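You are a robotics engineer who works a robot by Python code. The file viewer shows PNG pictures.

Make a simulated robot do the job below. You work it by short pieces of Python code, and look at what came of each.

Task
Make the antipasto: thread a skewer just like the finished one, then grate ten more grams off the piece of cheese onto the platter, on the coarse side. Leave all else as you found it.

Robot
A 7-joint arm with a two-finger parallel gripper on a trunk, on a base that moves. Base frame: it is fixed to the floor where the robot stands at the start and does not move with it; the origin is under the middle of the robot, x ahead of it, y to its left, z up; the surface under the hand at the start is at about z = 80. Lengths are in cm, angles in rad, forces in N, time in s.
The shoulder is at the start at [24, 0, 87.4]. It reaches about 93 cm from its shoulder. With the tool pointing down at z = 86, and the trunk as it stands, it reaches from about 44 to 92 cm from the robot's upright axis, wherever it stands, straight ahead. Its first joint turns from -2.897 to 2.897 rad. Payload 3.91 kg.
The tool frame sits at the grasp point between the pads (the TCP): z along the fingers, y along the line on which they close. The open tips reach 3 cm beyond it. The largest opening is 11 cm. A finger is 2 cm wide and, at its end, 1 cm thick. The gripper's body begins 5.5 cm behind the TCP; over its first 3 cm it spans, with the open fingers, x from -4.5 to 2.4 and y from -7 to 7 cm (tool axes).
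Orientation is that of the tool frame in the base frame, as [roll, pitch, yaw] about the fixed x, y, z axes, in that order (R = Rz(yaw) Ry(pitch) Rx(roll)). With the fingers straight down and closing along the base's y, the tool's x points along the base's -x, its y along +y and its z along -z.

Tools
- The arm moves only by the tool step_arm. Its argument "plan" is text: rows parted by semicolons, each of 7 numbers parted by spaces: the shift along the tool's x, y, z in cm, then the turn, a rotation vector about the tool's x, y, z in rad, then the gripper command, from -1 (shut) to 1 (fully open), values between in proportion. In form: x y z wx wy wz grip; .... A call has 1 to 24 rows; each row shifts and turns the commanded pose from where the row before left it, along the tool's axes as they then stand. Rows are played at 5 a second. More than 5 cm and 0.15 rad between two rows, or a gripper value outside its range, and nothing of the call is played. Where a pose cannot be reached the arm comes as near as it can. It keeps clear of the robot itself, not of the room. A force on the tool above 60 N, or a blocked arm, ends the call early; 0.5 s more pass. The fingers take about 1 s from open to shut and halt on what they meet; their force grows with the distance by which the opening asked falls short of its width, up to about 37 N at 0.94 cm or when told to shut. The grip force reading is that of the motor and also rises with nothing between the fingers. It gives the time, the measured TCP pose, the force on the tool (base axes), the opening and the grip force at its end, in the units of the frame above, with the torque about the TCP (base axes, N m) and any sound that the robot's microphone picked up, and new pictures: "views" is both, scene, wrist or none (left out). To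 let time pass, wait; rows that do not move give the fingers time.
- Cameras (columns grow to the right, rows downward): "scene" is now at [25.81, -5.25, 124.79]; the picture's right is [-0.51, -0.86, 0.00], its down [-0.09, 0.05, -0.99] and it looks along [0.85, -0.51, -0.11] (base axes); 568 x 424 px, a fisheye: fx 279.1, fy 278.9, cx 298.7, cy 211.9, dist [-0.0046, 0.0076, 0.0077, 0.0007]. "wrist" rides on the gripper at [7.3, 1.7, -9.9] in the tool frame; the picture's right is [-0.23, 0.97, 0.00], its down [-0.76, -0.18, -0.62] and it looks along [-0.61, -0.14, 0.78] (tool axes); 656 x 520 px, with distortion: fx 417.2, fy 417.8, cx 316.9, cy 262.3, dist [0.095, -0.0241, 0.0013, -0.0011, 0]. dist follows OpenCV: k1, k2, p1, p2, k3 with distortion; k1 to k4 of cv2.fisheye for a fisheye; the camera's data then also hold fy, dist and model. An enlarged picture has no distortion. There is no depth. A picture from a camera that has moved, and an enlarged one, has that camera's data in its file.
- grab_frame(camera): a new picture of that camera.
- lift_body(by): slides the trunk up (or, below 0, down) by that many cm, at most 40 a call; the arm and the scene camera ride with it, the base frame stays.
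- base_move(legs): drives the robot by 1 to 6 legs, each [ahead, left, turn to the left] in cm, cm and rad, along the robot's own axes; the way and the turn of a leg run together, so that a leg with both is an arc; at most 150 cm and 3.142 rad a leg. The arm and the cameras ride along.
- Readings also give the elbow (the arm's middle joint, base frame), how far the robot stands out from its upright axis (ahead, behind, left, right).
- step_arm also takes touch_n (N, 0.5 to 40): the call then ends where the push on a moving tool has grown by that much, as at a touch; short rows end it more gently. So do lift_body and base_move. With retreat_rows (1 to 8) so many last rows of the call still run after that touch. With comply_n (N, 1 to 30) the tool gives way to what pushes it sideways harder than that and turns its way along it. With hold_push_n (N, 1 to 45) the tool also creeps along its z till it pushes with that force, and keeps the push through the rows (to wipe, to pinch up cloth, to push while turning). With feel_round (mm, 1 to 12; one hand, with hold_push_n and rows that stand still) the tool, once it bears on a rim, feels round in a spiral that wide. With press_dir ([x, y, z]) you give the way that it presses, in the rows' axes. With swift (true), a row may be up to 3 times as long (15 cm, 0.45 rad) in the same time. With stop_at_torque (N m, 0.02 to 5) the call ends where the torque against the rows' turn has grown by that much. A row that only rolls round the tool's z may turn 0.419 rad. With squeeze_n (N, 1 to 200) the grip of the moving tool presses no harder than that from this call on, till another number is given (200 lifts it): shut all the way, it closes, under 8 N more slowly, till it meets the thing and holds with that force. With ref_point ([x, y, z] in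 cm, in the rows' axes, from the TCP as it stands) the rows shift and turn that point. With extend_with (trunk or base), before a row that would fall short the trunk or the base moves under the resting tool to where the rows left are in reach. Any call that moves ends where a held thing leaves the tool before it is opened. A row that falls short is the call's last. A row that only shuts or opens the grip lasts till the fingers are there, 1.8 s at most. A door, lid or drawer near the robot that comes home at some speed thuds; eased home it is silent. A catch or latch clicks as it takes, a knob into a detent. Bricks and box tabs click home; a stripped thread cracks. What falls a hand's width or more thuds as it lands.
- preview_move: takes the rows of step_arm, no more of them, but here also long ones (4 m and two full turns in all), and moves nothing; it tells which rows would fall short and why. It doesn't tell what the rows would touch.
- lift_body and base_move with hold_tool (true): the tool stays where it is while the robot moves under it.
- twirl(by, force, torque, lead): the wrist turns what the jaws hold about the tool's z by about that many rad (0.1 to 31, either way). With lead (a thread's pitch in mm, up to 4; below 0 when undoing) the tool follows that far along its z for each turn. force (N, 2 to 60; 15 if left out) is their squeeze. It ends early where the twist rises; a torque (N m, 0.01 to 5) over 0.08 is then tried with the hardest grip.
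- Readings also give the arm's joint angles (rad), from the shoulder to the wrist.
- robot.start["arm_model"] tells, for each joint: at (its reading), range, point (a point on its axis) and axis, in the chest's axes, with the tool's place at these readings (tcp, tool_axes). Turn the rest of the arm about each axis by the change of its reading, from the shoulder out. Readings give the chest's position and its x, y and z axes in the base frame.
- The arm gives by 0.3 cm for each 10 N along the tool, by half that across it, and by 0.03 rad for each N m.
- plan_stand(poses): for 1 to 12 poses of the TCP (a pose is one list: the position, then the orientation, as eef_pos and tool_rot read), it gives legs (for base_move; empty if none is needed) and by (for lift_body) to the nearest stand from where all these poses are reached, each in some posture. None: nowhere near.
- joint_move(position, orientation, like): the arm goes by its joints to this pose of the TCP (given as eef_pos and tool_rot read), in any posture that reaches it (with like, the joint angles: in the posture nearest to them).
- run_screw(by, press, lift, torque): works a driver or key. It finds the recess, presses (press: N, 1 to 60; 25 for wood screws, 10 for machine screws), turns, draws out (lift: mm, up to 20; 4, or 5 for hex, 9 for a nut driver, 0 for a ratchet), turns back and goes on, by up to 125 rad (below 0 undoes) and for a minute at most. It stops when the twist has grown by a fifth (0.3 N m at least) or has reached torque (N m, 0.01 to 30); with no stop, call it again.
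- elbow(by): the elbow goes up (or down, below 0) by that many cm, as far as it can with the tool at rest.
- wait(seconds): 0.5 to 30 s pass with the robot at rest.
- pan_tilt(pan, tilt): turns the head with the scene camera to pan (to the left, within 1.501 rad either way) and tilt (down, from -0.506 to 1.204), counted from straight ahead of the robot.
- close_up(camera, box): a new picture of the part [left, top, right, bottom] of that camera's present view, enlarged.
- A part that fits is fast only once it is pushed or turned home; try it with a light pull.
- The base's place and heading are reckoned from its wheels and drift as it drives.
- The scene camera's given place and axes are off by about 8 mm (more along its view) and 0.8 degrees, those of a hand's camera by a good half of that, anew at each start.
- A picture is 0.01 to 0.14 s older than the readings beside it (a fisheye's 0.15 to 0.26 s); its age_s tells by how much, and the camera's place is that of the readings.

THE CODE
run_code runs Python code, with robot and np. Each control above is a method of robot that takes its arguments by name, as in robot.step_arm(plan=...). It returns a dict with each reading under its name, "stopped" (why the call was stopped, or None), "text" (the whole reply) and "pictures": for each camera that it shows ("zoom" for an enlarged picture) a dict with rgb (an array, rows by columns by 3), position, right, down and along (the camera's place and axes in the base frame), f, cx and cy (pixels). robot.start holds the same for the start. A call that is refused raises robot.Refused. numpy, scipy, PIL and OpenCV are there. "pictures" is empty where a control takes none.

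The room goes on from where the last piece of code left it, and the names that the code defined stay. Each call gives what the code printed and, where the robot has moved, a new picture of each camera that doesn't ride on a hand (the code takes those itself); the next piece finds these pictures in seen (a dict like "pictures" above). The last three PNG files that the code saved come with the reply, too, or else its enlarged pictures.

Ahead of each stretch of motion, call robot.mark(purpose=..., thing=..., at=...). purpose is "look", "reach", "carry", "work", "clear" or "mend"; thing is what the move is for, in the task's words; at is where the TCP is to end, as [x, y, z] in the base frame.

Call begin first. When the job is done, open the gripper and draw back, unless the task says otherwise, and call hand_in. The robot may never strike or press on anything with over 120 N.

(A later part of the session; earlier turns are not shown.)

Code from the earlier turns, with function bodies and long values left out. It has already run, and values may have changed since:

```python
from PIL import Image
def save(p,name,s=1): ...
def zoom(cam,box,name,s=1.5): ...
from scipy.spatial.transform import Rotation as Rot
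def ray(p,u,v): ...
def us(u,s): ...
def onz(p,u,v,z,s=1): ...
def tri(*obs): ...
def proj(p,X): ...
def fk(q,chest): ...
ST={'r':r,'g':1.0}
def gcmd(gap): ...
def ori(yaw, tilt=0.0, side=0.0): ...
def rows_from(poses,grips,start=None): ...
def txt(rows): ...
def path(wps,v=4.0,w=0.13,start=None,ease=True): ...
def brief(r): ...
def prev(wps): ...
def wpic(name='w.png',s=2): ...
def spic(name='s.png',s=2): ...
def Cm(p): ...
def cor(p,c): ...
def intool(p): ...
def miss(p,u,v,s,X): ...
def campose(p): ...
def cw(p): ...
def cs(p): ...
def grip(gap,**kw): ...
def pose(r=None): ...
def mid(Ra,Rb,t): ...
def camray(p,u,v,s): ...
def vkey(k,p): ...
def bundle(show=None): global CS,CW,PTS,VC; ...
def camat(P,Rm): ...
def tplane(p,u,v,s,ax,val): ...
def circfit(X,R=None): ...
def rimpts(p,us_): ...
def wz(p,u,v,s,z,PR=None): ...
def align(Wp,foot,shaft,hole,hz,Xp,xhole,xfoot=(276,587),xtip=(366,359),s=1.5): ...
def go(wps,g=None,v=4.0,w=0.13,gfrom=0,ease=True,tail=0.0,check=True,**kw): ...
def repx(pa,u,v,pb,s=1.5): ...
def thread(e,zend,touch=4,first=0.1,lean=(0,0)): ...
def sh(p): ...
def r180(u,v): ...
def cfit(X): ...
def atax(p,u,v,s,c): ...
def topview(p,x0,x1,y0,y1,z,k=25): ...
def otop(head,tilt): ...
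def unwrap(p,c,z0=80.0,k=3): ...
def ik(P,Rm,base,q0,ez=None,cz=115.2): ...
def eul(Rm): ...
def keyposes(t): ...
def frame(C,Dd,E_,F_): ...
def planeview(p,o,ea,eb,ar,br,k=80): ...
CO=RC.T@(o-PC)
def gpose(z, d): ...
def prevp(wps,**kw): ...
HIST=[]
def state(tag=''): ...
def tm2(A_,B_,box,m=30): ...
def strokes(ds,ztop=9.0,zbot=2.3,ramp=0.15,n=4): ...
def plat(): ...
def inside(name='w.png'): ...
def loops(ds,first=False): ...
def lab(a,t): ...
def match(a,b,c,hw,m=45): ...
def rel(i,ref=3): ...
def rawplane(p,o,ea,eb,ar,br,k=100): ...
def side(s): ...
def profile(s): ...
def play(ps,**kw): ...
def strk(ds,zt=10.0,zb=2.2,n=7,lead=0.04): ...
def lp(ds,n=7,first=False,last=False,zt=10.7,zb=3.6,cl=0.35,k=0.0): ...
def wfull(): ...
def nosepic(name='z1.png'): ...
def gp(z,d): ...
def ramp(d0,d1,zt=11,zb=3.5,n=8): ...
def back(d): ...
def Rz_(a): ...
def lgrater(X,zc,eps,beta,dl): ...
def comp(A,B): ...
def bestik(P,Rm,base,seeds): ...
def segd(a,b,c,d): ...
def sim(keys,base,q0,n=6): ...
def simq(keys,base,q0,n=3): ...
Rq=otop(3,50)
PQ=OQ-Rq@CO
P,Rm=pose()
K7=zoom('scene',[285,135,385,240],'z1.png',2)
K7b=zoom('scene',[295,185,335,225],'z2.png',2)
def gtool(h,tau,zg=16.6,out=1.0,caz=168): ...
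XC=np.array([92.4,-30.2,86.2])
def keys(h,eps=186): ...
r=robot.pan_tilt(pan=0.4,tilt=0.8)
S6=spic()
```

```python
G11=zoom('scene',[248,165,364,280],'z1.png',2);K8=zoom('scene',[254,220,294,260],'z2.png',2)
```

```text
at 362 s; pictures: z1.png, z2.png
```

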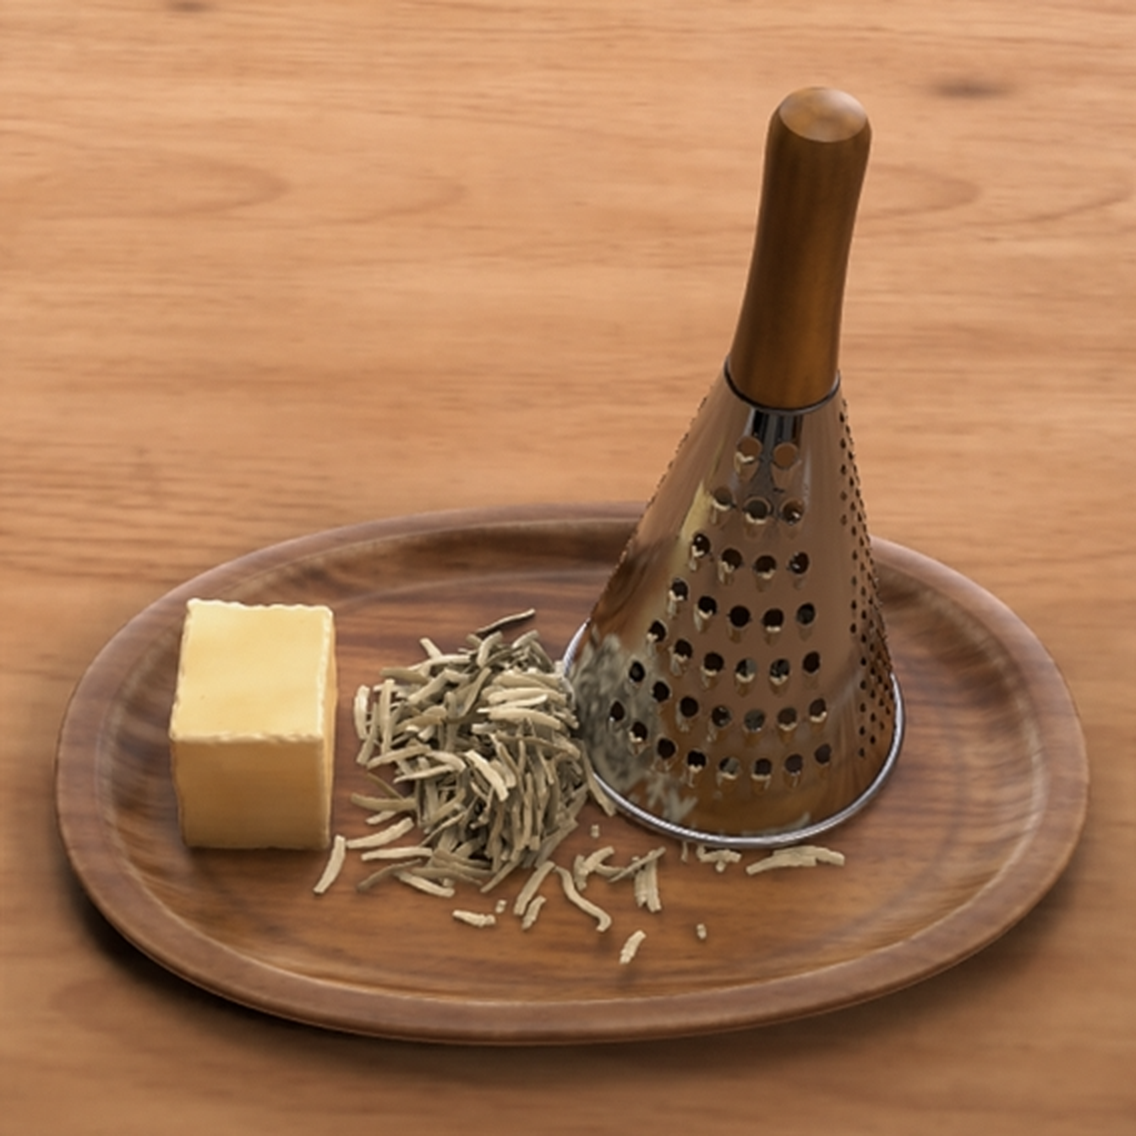

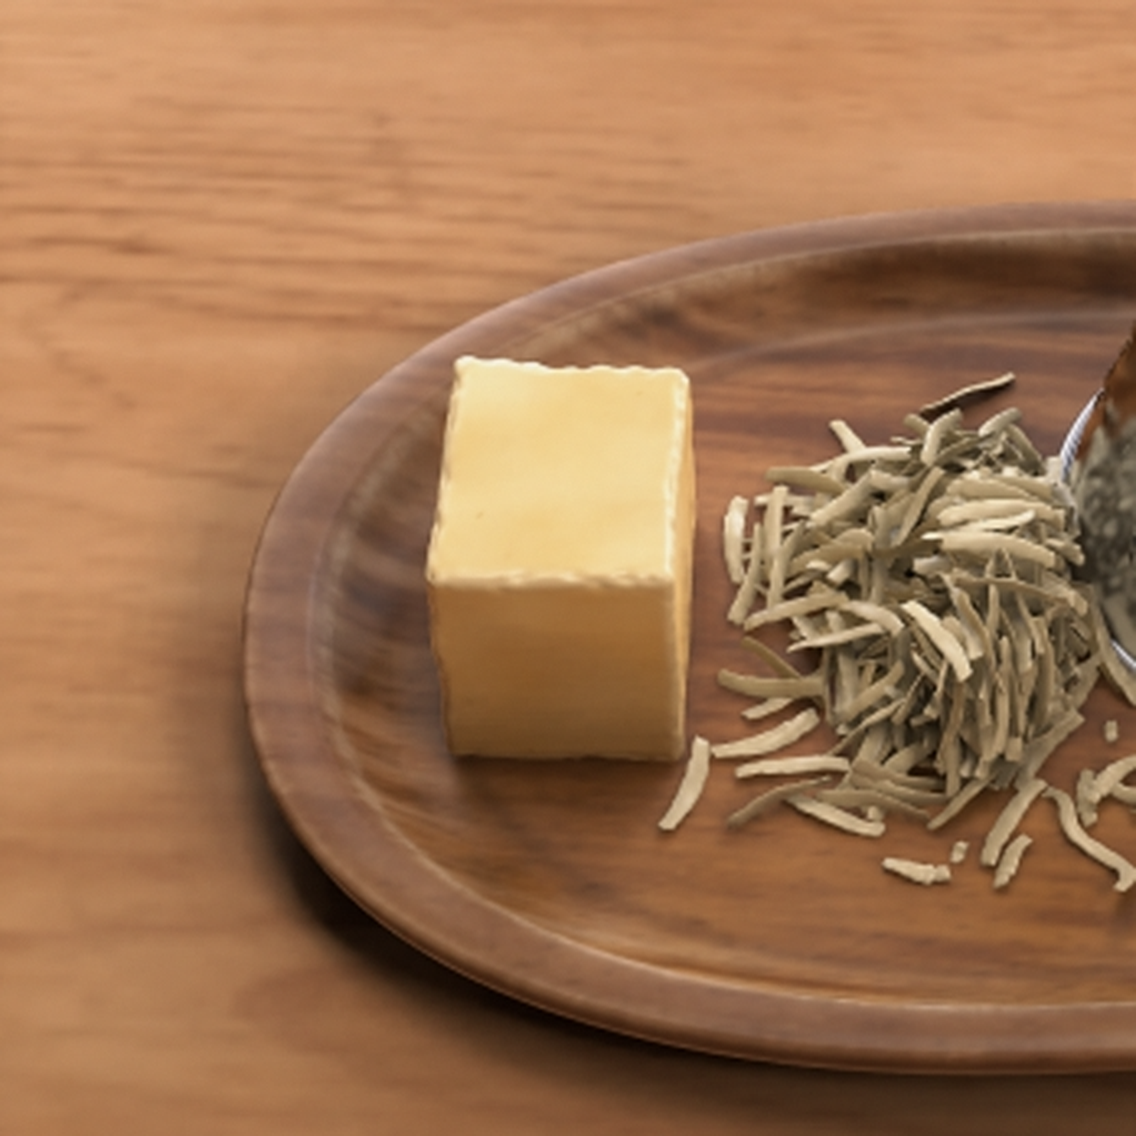

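```python
k=cs(G11)
print('cheese top',[onz(cs(K8),u,v,86.2,2).round(2) for u,v in ((430,580),(675,580),(688,372),(458,358))])
print('cheese bot',[onz(cs(K8),u,v,80.85,2).round(2) for u,v in ((449,756),(684,759))])
print('old view',[onz(cs(K7b),u,v,80.85,2).round(2) for u,v in ((501,875),(680,810))],[onz(cs(K7b),u,v,86.2,2).round(2) for u,v in ((510,703),(696,628),(572,479),(385,532))])
print('crumb',onz(k,701,932,80.95,2),onz(cs(K7),766,871,80.95,2))
foot=[onz(k,u,v,81.1,2) for u,v in ((603,790),(650,822),(700,838),(750,842),(800,835),(850,812),(885,775),(903,720))]
print('foot',cfit(foot));print('collar',onz(k,783,371,95.7,2),'top',onz(k,823,116,104.8,2))
print('top old',onz(cs(HIST[-1]['K']),476,32,104.8,2),tri((k,823,116,2),(cs(HIST[-1]['K']),476,32,2)))
for nm,(u,v) in (('holder',(420,628)),('model',(314,560))): print(nm,onz(cs(S6),u,v,81,2))
```

```text
cheese top [array([ 92.18, -27.76,  86.2 ]), array([ 92.44, -32.08,  86.2 ]), array([ 97.3 , -31.88,  86.2 ]), array([ 97.38, -27.6 ,  86.2 ])]
cheese bot [array([ 92.24, -27.73,  80.85]), array([ 92.43, -32.09,  80.85])]
old view [array([ 92.28, -28.1 ,  80.85]), array([ 92.38, -32.29,  80.85])] [array([ 92.07, -27.9 ,  86.2 ]), array([ 92.42, -32.19,  86.2 ]), array([ 97.24, -31.91,  86.2 ]), array([ 97.38, -27.73,  86.2 ])]
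crumb [ 90.055 -43.175  80.95 ] [ 89.983 -43.494  80.95 ]
foot (array([ 98.613, -44.157,   5.398]), np.float64(0.012073866826455013))
collar [ 98.431 -44.406  95.7  ] top [ 98.102 -44.513 104.8  ]
top old [ 98.006 -44.635 104.8  ] (array([ 97.845, -44.486, 104.959]), [0.03, 0.03])
holder [ 71.661 -15.571  81.   ]
model [79.494  2.605 81.   ]
at 362 s; pictures: none, as the robot has not moved
```

```python
def basepose(): return tuple(ST['r']['robot x, y, heading'])
def fkw(q):
    b=basepose();Rb=Rot.from_euler('z',b[2]).as_matrix();ch=np.array(ST['r']['chest position']);p,R_,pts=fk(q,np.zeros(3));return Rb@p+ch,Rb@R_,pts@Rb.T+ch
gax=np.array([-0.028,-0.014,1]);gax/=np.linalg.norm(gax)
def gframe(F,gax,caz):
    c=np.array([np.cos(np.radians(caz)),np.sin(np.radians(caz)),0]);c=c-gax*(c@gax);c/=np.linalg.norm(c);return np.array(F,float),np.stack([c,np.cross(gax,c),gax],1)
GF=gframe([98.75,-44.18,81.02],gax,168);T=gtool(110,88);GG=comp(GF,T);PRE=(GG[0]-7*GG[1][:,2],GG[1])
q0=np.array(ST['r']['joint angles']);q1,e,_,_=ik(*PRE,basepose(),[0.43,1.52,-2.05,0.91,0.13,1.8,1.14]);print(q1,e)
wps=[]
for t in np.linspace(0,1,7)[1:-1]:
    p,R_,pts=fkw(q0+(q1-q0)*t);wps.append((pose()[0]+(PRE[0]+[2,-2,0]-pose()[0])*t,R_));print(p.round(1),wps[-1][0].round(1),R_[:,2].round(2),R_[:,0].round(2))
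wps.append(PRE);print(prevp(wps),len(path(wps)))
sim([('a',pose())]+[('w',a) for a in wps],basepose(),q0,2)
```

```text
[ 0.386  1.427 -1.9    0.589  0.002  2.007  1.184] 1.4469747035982043
[ 85.2 -79.5  97.9] [ 83.9 -77.8  99.5] [ 0.54  0.37 -0.75] [ 0.84 -0.21  0.5 ]
[ 90.  -74.9  96.7] [ 87.7 -73.   99.2] [ 0.4   0.59 -0.7 ] [ 0.89 -0.44  0.14]
[ 94.  -69.3  96.4] [ 91.6 -68.2  98.8] [ 0.24  0.78 -0.58] [ 0.83 -0.47 -0.29]
[ 97.1 -63.2  96.7] [ 95.4 -63.5  98.5] [ 0.05  0.91 -0.42] [ 0.66 -0.35 -0.67]
[ 99.2 -57.1  97.3] [ 99.2 -58.7  98.2] [-0.13  0.96 -0.23] [ 0.38 -0.16 -0.91]
would fall short: row 20, 21 (row 20: joint 6 at its end (1 is at the shoulder); short by 2.1 cm and 0.122 rad; no clear posture r 21
a        margin/q6/skewer [ 0.44  0.77 67.4 ] q [ 1.65  1.72 -1.69  1.81 -1.04  0.77 -0.64] elb [ 33. -74. 120.] wr [ 67. -85. 115.] P [ 80.1 -82.6  99.8] low 100.9 96.9
w        margin/q6/skewer [ 0.44  0.87 63.28] q [ 1.49  1.72 -1.71  1.69 -0.84  0.94 -0.3 ] elb [ 38. -76. 120.] wr [ 73. -85. 115.] P [ 83.9 -77.8  99.5] low 98.4 95.8
w        margin/q6/skewer [ 0.45  1.04 59.51] q [ 1.3   1.7  -1.75  1.54 -0.64  1.12 -0.01] elb [ 45. -76. 119.] wr [ 79. -85. 114.] P [ 87.7 -73.   99.2] low 97.5 95.3
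w        margin/q6/skewer [ 0.47  1.23 56.15] q [ 1.09  1.67 -1.82  1.34 -0.43  1.32  0.27] elb [ 52. -76. 118.] wr [ 87. -84. 111.] P [ 91.6 -68.2  98.8] low 96.0 95.1
w        margin/q6/skewer [ 0.46  1.44 53.28] q [ 0.85  1.63 -1.92  1.08 -0.22  1.55  0.53] elb [ 60. -73. 116.] wr [ 94. -82. 107.] P [ 95.4 -63.5  98.5] low 94.9 95.2
w        margin/q6/skewer [ 0.16  1.69 50.99] q [ 0.53  1.59 -2.18  0.71  0.12  1.85  0.75] elb [ 70. -66. 114.] wr [102. -78. 103.] P [ 99.2 -58.7  98.2] low 94.9 95.8
w        margin/q6/skewer [-1.45  2.01 46.54] q [ 0.39  1.43 -1.9   0.59  0.    2.01  1.18] elb [ 73. -62. 109.] wr [107. -71.  99.] P [101.  -51.9  97.9] low 95.4 96.7
at 366 s; pictures: scene
```

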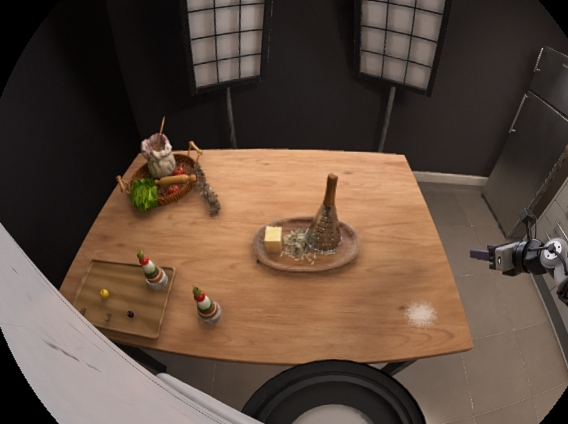

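```python
Gp=comp(GF,gtool(96,87));PRE=(Gp[0]-5*Gp[1][:,2],Gp[1])
q1,e,_,_=ik(*PRE,basepose(),[0.43,1.52,-2.05,0.91,0.13,1.8,1.14]);print(q1,e)
wps=[(pose()[0]+(PRE[0]+[2,-2,0]-pose()[0])*t,fkw(q0+(q1-q0)*t)[1]) for t in np.linspace(0,1,7)[1:-1]]+[PRE]
t=prevp(wps+[GG]);print(t)
if 'every row' in t:
    go(wps,v=4,w=0.135)
    W53=wpic();G12=zoom('scene',[290,160,380,260],'z1.png',2)
```

```text
[ 0.615  1.522 -2.006  1.025  0.126  1.622  1.142] 2.3233175818156323e-12
every row is in reach
t 375.3 pos [98.74, -50.32, 97.96] rot [-2.616, 1.522, -0.943] F [-0.8, -0.2, -0.6] T [0.03, 0.01, -0.03] gap 5.29 0.1 
 q [0.607, 1.55, -2.054, 1.038, 0.175, 1.621, 1.121] elb [67.56, -68.26, 112.89] stop None
  >> joints allow a turn about the tool's z of: [2.094, -4.712]
 err [-0.12   0.081  0.043] [-0.     0.005 -0.001] rows 21
at 376 s; pictures: scene, w.png, z1.png
```

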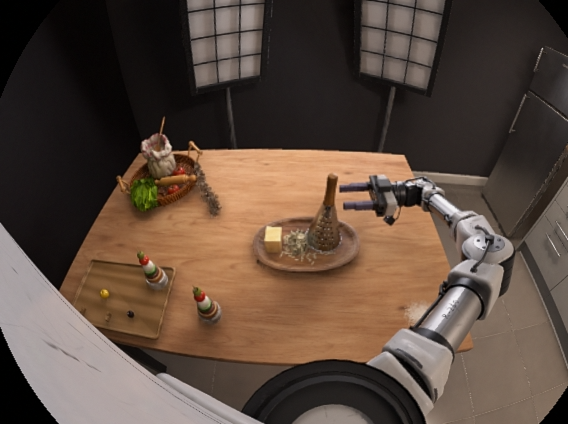

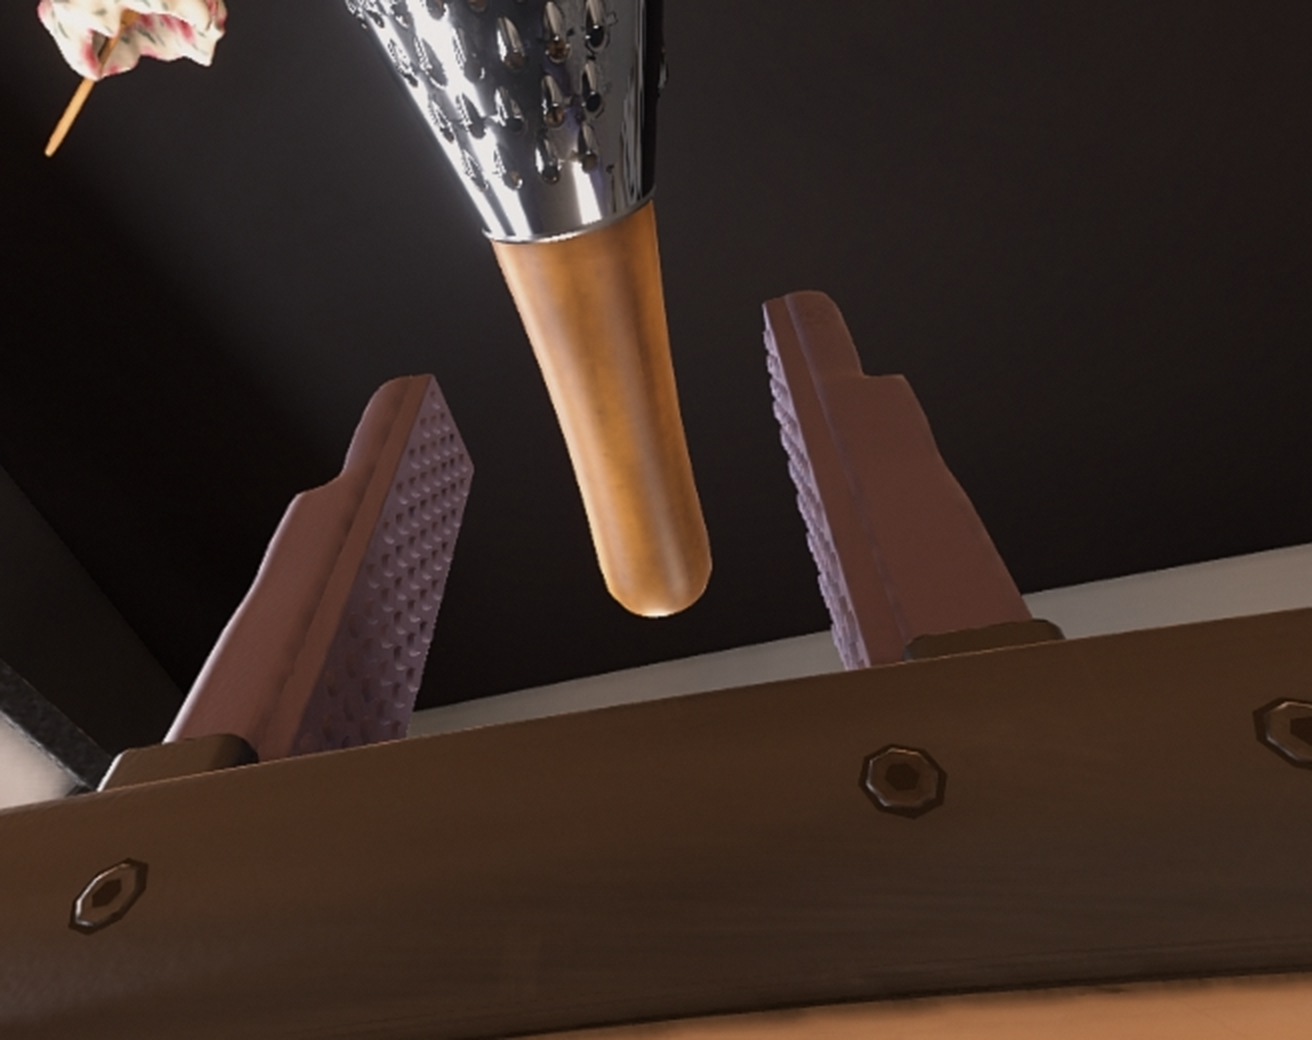

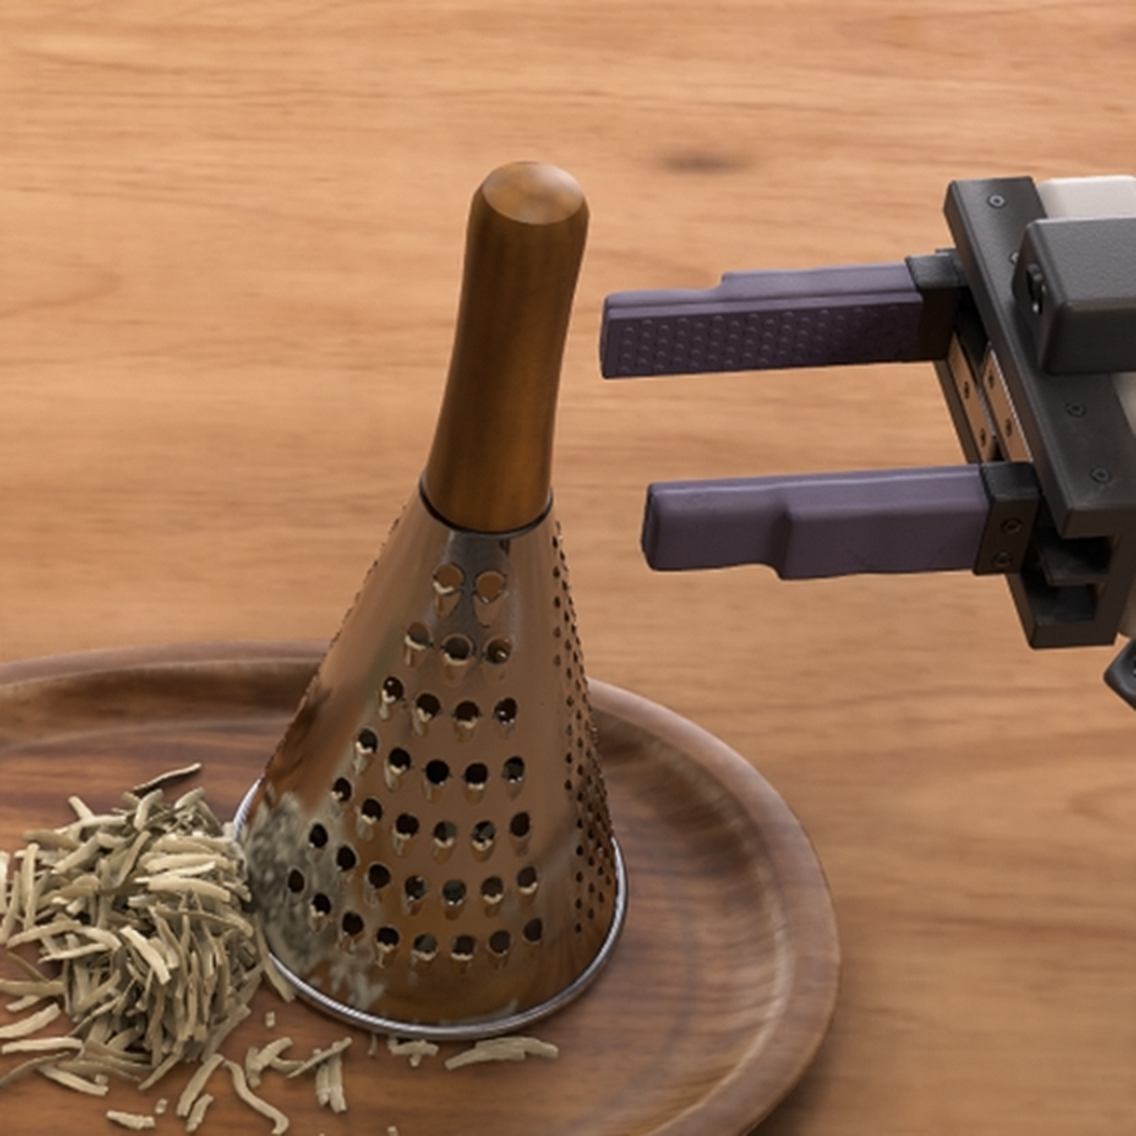

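```python
c=tri((cw(W53),569.5,214,2),(cs(G12),486,489,2));print(c)
o,d=ray(cw(W53),660/2,578/2);tt=(-44.5-o[1])/d[1];print('top',o+tt*d)
print('model collar',GF[0]+14.6*gax,'top',GF[0]+23*gax)
dl=c[0]-(GF[0]+14.6*gax);print(dl)
if np.abs(dl).max()<0.6:
    GF=(GF[0]+dl,GF[1]);GG=comp(GF,T);Gm=comp(GF,gtool(102,87.5))
    go([(Gm[0]-2*Gm[1][:,2],Gm[1]),GG],v=2,w=0.08)
    W54=wpic();G13=zoom('scene',[290,160,380,260],'z1.png',2)
```

```text
(array([ 98.535, -44.397,  95.607]), [0.01, 0.01])
top [ 98.487 -44.5   104.242]
model collar [ 98.341 -44.384  95.613] top [ 98.106 -44.502 104.009]
[ 0.193 -0.013 -0.006]
t 381.9 pos [98.84, -45.28, 97.61] rot [-2.439, 1.53, -0.521] F [-0.2, -0.4, 0.3] T [-0.03, -0.01, -0.01] gap 5.29 0.0 
 q [0.428, 1.511, -2.037, 0.892, 0.119, 1.81, 1.126] elb [71.89, -63.6, 111.54] stop None
  >> joints allow a turn about the tool's z of: [2.094, -4.538]
 err [ 0.077  0.03  -0.04 ] [-0.002  0.004 -0.002] rows 4
at 383 s; pictures: scene, w.png, z1.png
```

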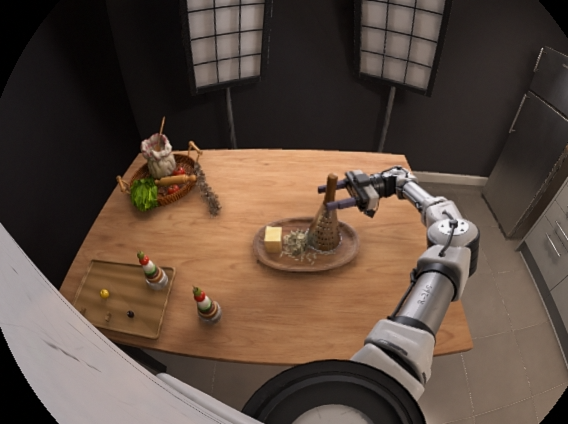

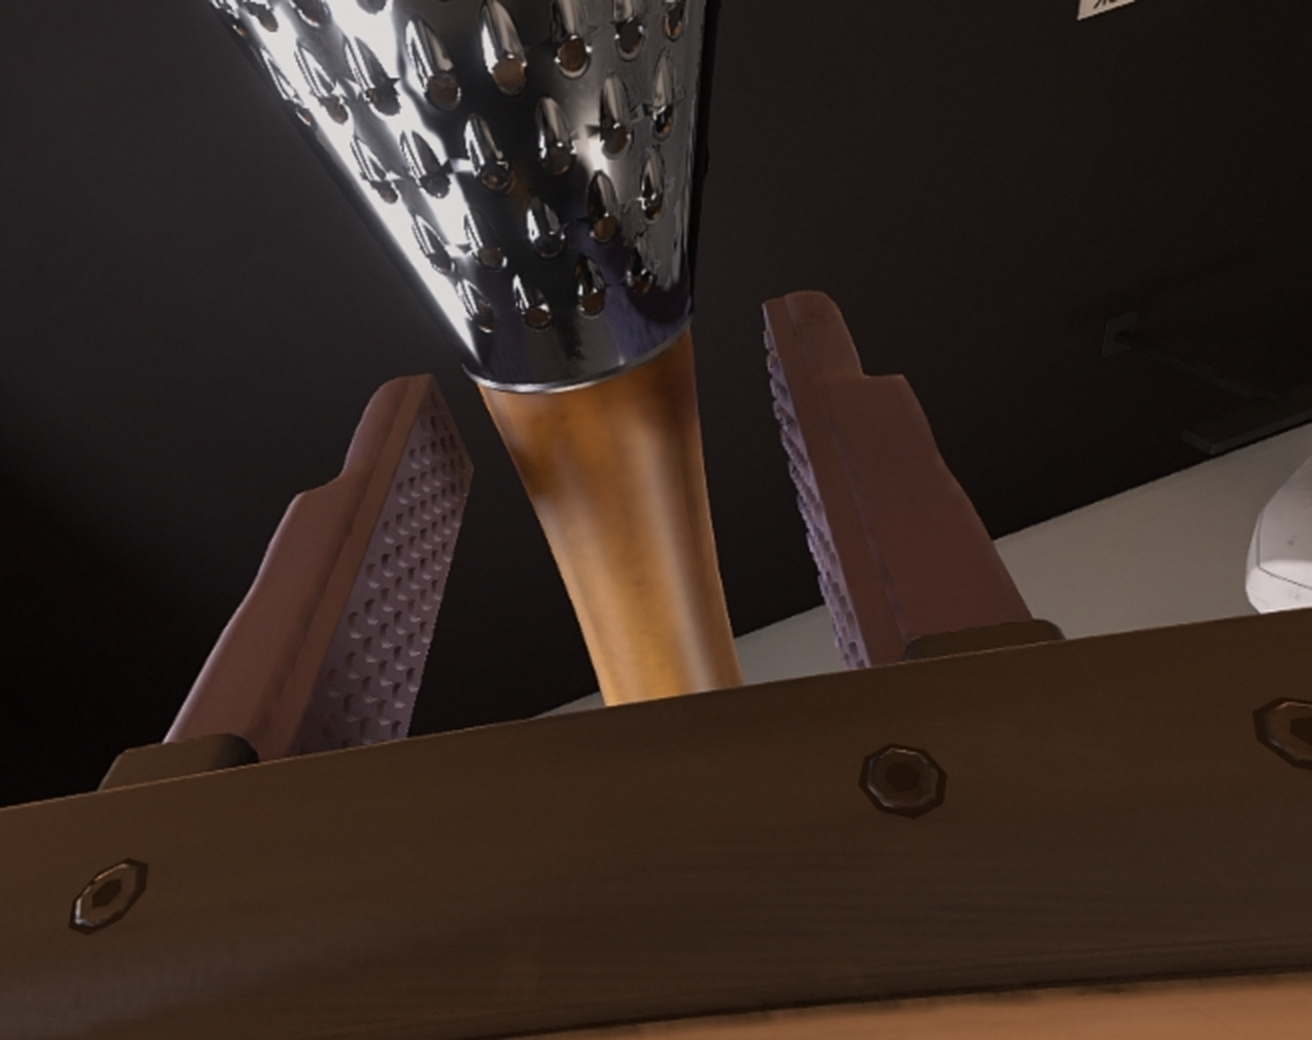

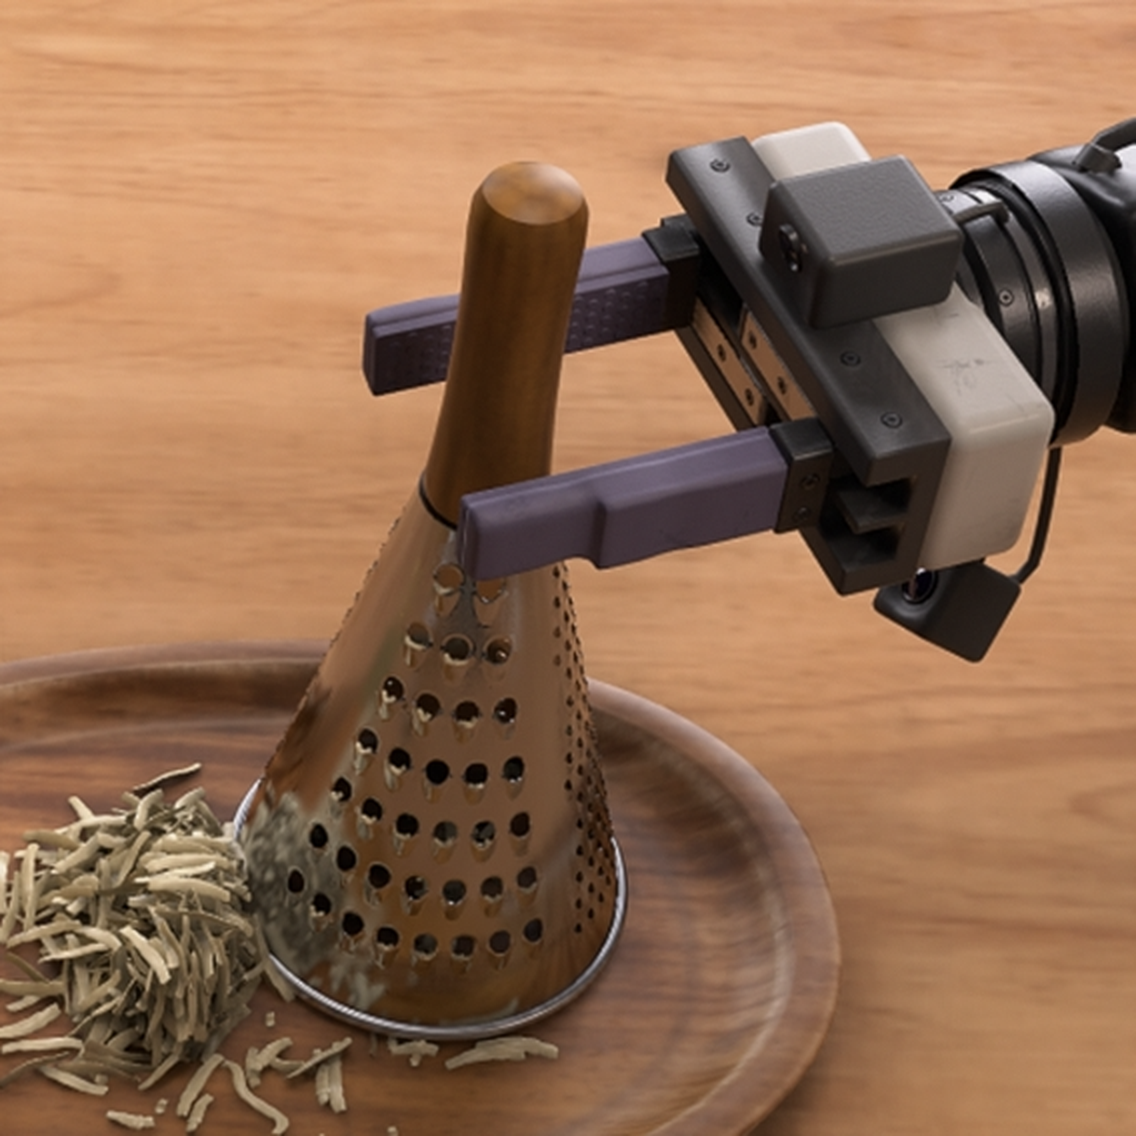

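```python
grip(0,squeeze_n=200)
W55=wpic();G14=zoom('scene',[290,160,380,260],'z1.png',2)
```

```text
t 388.0 pos [98.84, -45.28, 97.6] rot [-2.418, 1.528, -0.502] F [0.1, -0.3, 0.6] T [0.0, -0.01, -0.01] gap 2.71 37.6 
 q [0.428, 1.51, -2.037, 0.894, 0.119, 1.81, 1.126] elb [71.89, -63.6, 111.54] stop None
  >> mean force: [-0.23, 0.0, -0.32]
  >> joints allow a turn about the tool's z of: [2.094, -4.538]
at 389 s; pictures: scene, w.png, z1.png
```

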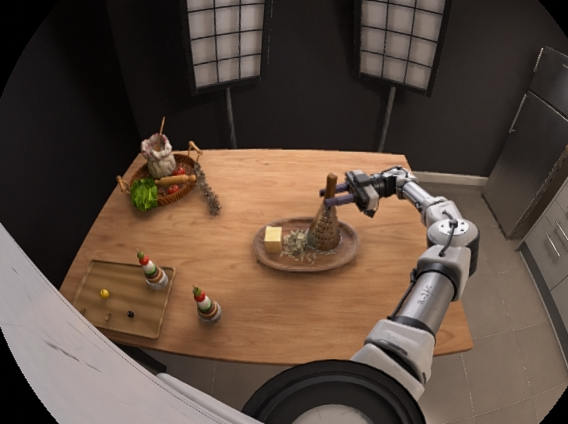

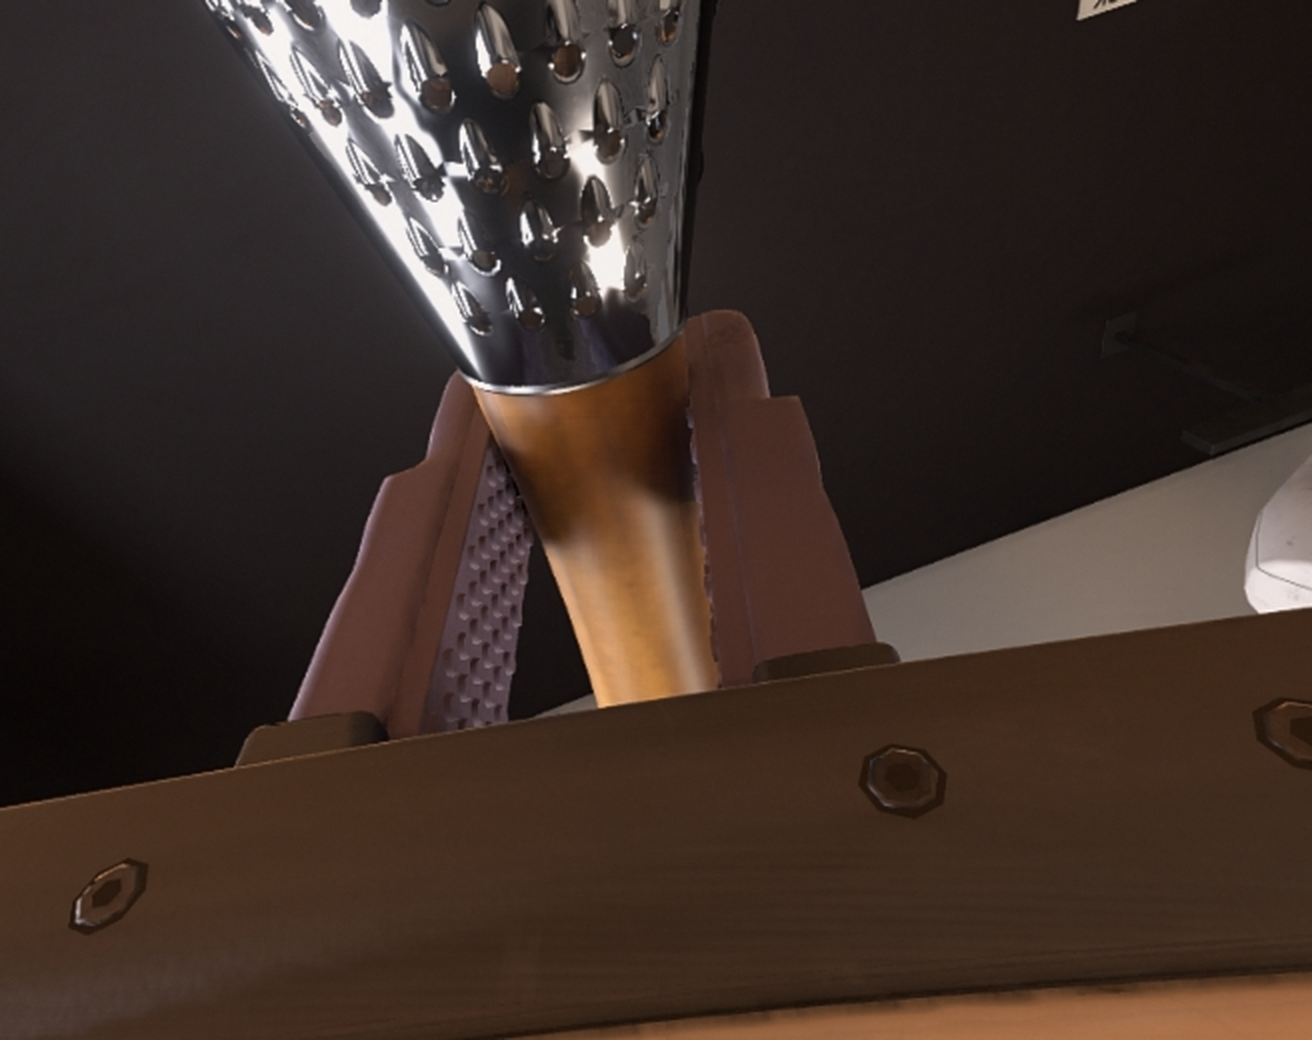

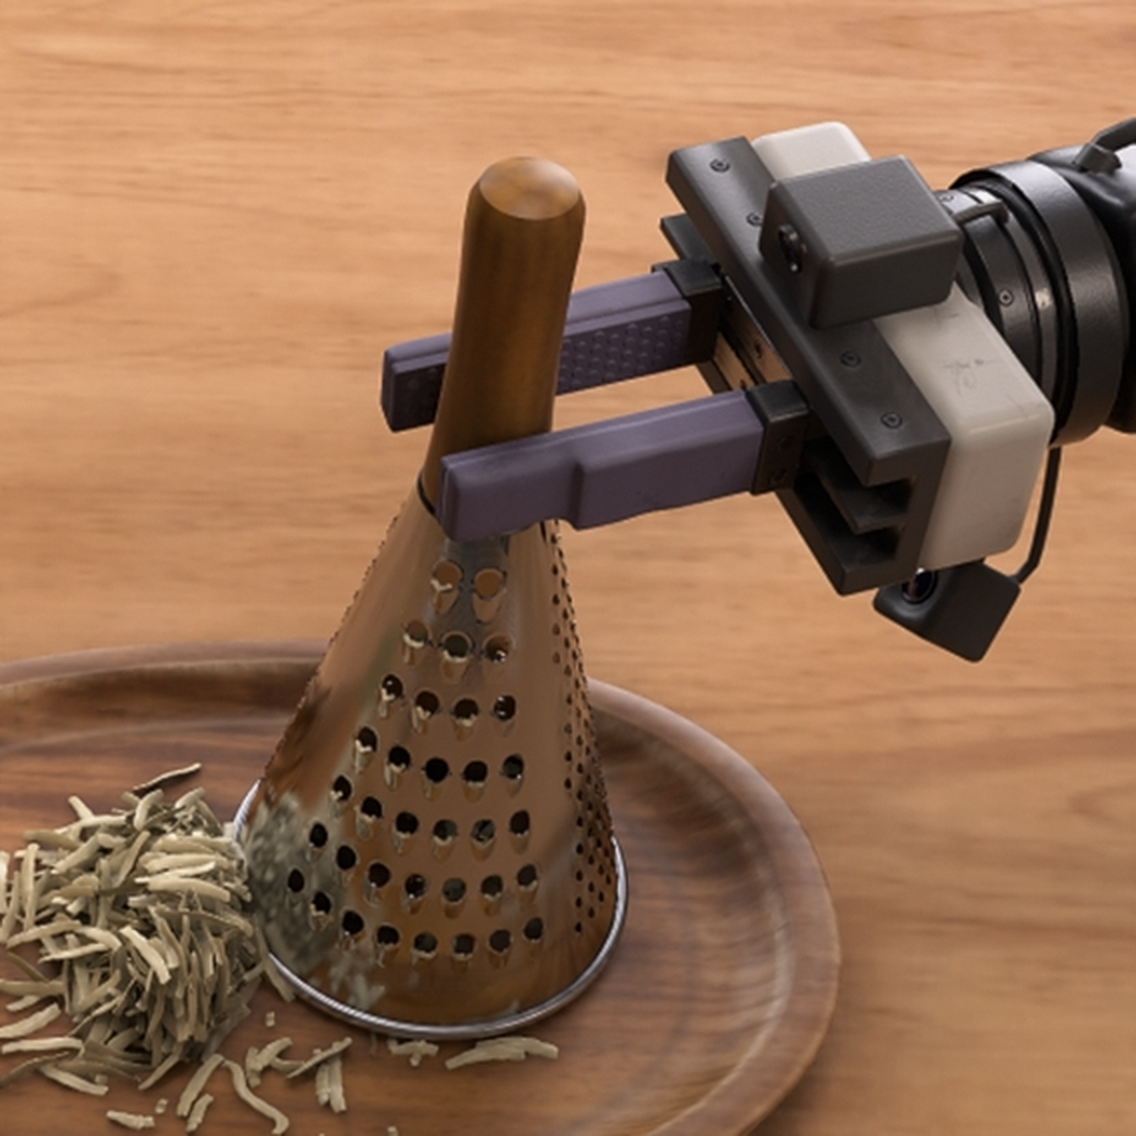

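```python
def inv(A): return -A[1].T@A[0],A[1].T
GF=gframe(GF[0]+[-0.03,0,0.03],gax+[0.006,0.004,0],168);T=comp(inv(GF),pose());print(T[0])
XC=np.array([92.45,-29.95,86.2]);EPS,BETA,DL=184,8,10
def Lp(zc,dz=0): return comp(lgrater(XC+[0,0,dz],zc,EPS,BETA,DL),T)
RIM=np.array([[5.4*np.cos(a),5.4*np.sin(a),0] for a in np.linspace(0,6.28,24)])
P,Rm=ST['cmd'];E=Lp(11.5,4)
wps=[(P+[0,0,5.5],Rm),(P+[-3,3,7.5],mid(Rm,E[1],0.3)),(E[0]+[2.5,-3,7],mid(Rm,E[1],0.7)),E]
for p_ in path(wps,start=(P,Rm)):
    g_=comp(p_,inv(T));X=g_[0]+RIM@g_[1].T;print(X[X[:,2].argmin()].round(1),end=' ')
robot.mark(purpose='carry',thing='grater',at=[float(x) for x in E[0]])
go(wps,v=3,w=0.12)
W56=wpic();G15=zoom('scene',[235,170,365,300],'z1.png',2)
```

```text
[-0.543  0.885 16.55 ]
[ 93.8 -46.   83.6] [ 93.9 -44.6  86.5] [ 95.8 -43.3  86.8] [ 97.4 -43.   87.1] [ 98.8 -42.5  87.5] [100.2 -41.9  88. ] [101.4 -41.1  88.5] [102.4 -39.9  88.7] [103.  -38.4  88.6] [103.5 -36.9  88.6] [103.9 -35.4  88.7] [104.3 -34.2  89.1] [104.6 -33.2  89.7] [104.8 -32.2  90.4] [104.7 -31.3  91. ] [104.4 -29.   91.5] [104.2 -28.6  91.8] t 397.5 pos [86.68, -31.03, 91.19] rot [-2.293, -0.412, 0.05] F [-0.2, 0.5, -2.1] T [-0.03, 0.08, 0.02] gap 2.71 37.4 
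 q [0.794, 1.763, -2.018, 2.178, -0.82, 0.288, 0.051] elb [61.94, -71.83, 120.33] stop None
  >> joints allow a turn about the tool's z of: [4.538, -3.491]
 err [-0.024  0.095  0.089] [-0.002  0.003  0.003] rows 19
at 399 s; pictures: scene, w.png, z1.png
```

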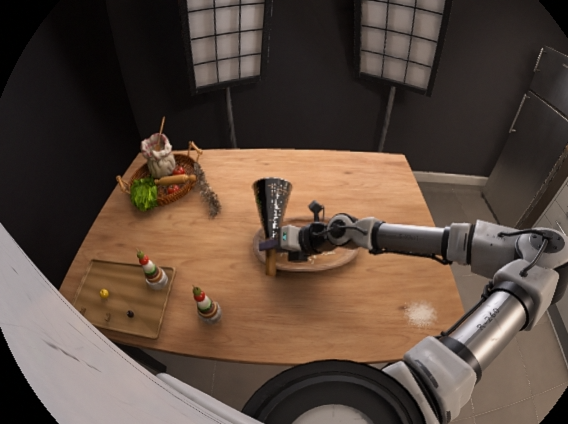

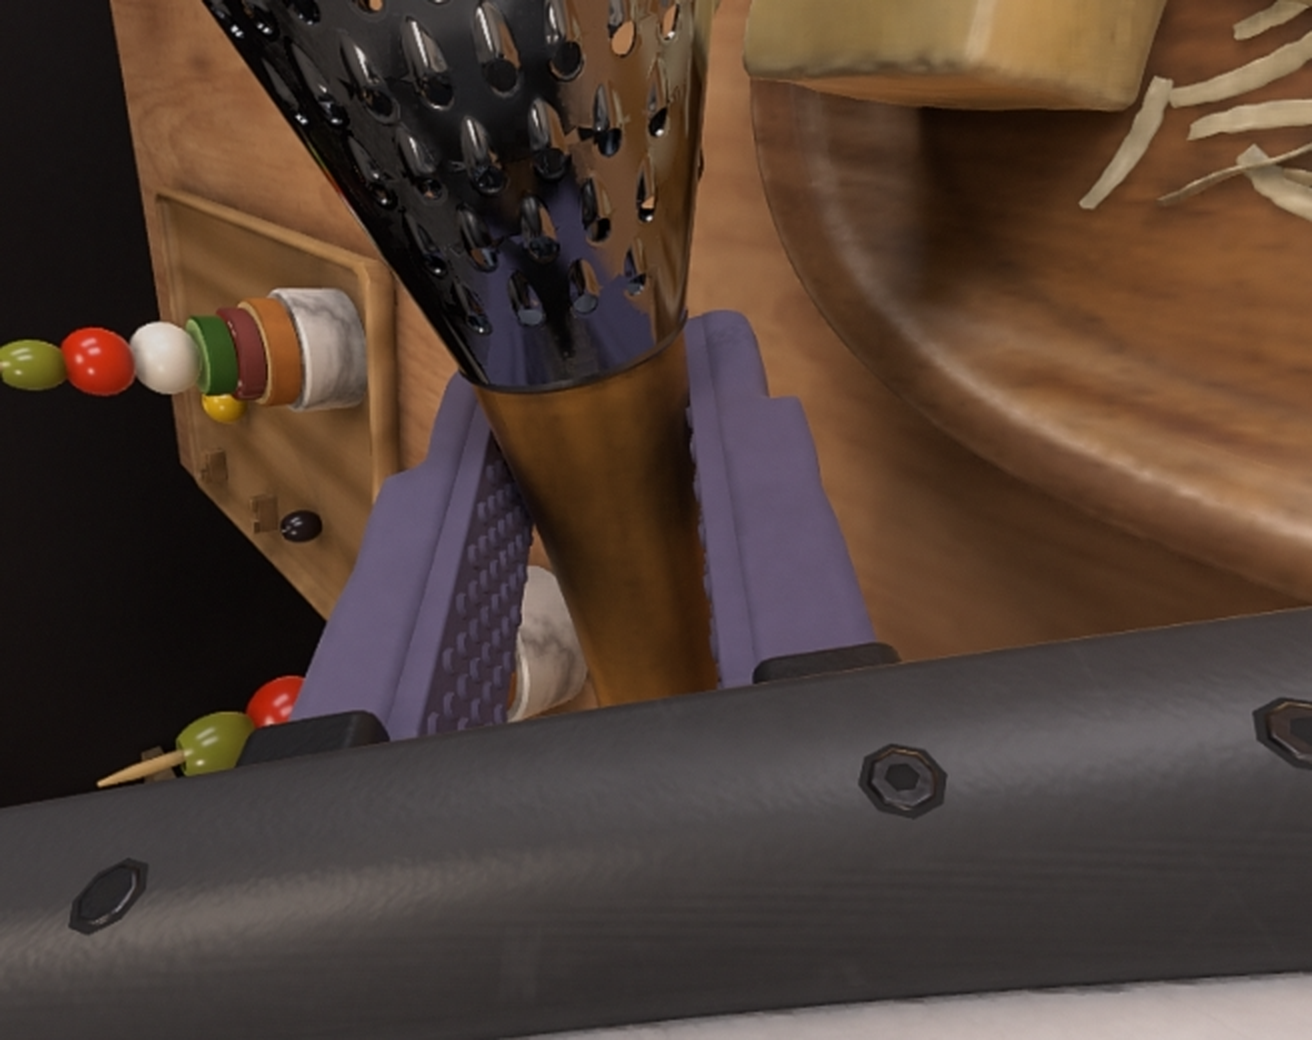

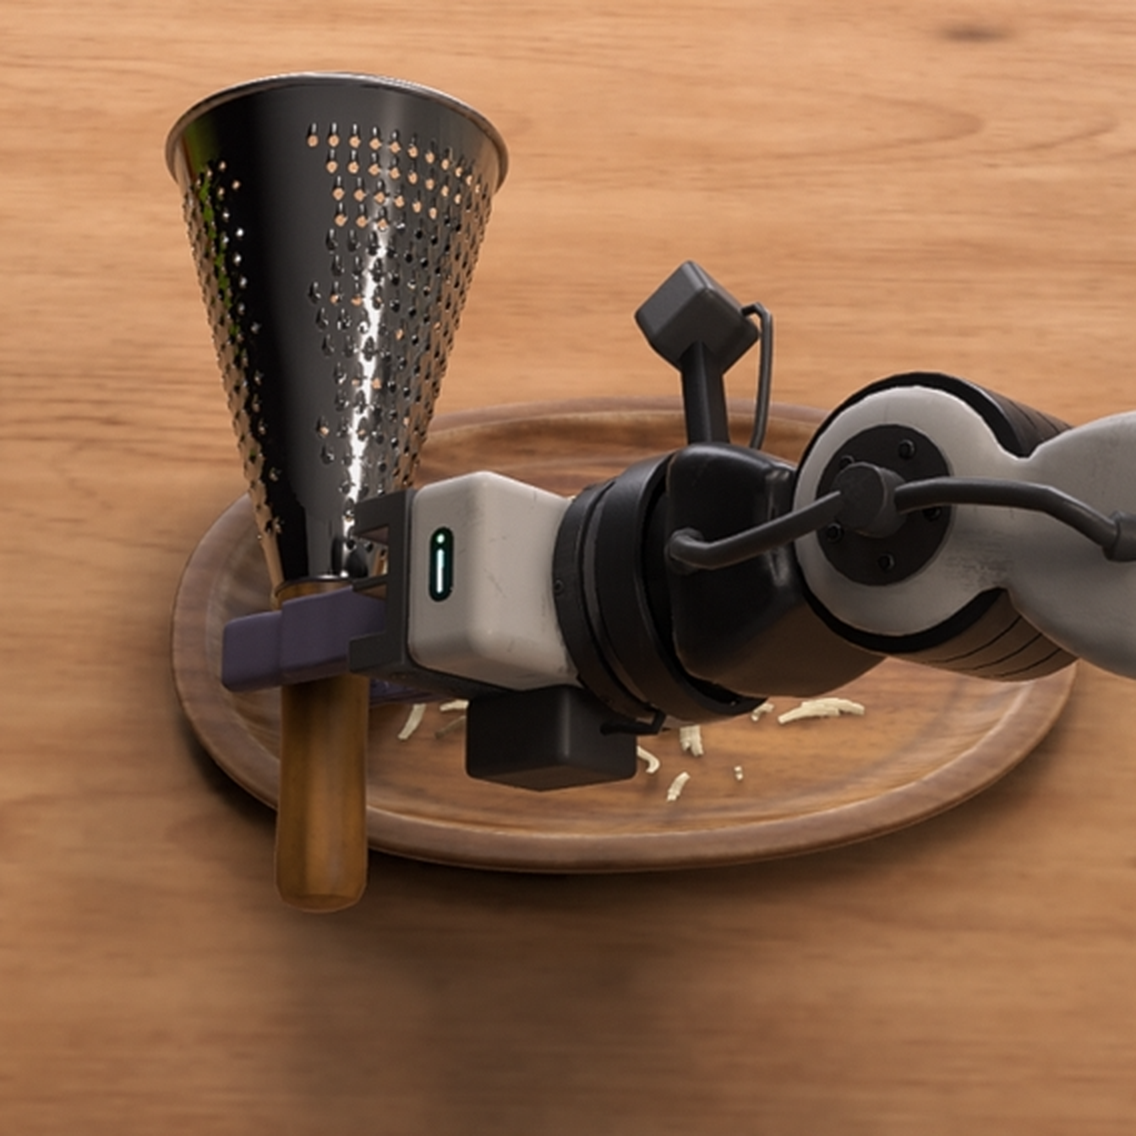

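```python
def wch(name='w.png'):
    p=robot.close_up(camera='wrist',box=[330,0,656,258])['pictures']['zoom'];Image.fromarray(p['rgb']).resize((1312,1040),Image.LANCZOS).save(name);return dict(W=p,pose=pose(),full=robot.grab_frame(camera='wrist')['pictures']['wrist'])
CH=[wch('b.png')]
robot.mark(purpose='work',thing='grate the cheese on the coarse side',at=[float(x) for x in Lp(4)[0]])
go([Lp(12.3,1.0)],v=2)
go([Lp(12.3,-0.6)],v=0.25,ease=False,touch_n=5)
print(pose()[0]-Lp(12.3)[0]);W57=wpic()
```

```text
t 400.0 pos [87.5, -31.24, 88.12] rot [-2.293, -0.417, 0.05] F [0.9, -0.3, -0.4] T [0.0, 0.08, -0.02] gap 2.71 37.0 
 q [0.764, 1.7, -2.066, 2.121, -0.848, 0.278, 0.012] elb [62.98, -71.6, 118.09] stop None
  >> joints allow a turn about the tool's z of: [4.712, -3.316]
 err [ 0.016 -0.07  -0.096] [-0.001 -0.002  0.003] rows 2
t 401.6 pos [87.55, -31.13, 87.27] rot [-2.293, -0.415, 0.05] F [0.6, 0.3, -2.3] T [-0.03, 0.11, 0.02] gap 2.72 37.0 
 q [0.754, 1.684, -2.082, 2.108, -0.855, 0.269, 0.007] elb [63.25, -71.59, 117.37] stop stopped in row 6: the force on the tool changed by as much as was asked; the commanded pose now lies on the row's line, as far along as the tool got
  >> joints allow a turn about the tool's z of: [4.712, -3.316]
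  >> stopped in row 6: the force on the tool changed by as much as was asked; the commanded pose now lies on the row's line, as far along as the tool got
 err [0.088 0.009 0.7  ] [-0.002 -0.002  0.003] rows 7
[0.088 0.009 0.1  ]
at 402 s; pictures: scene, b.png, w.png
```

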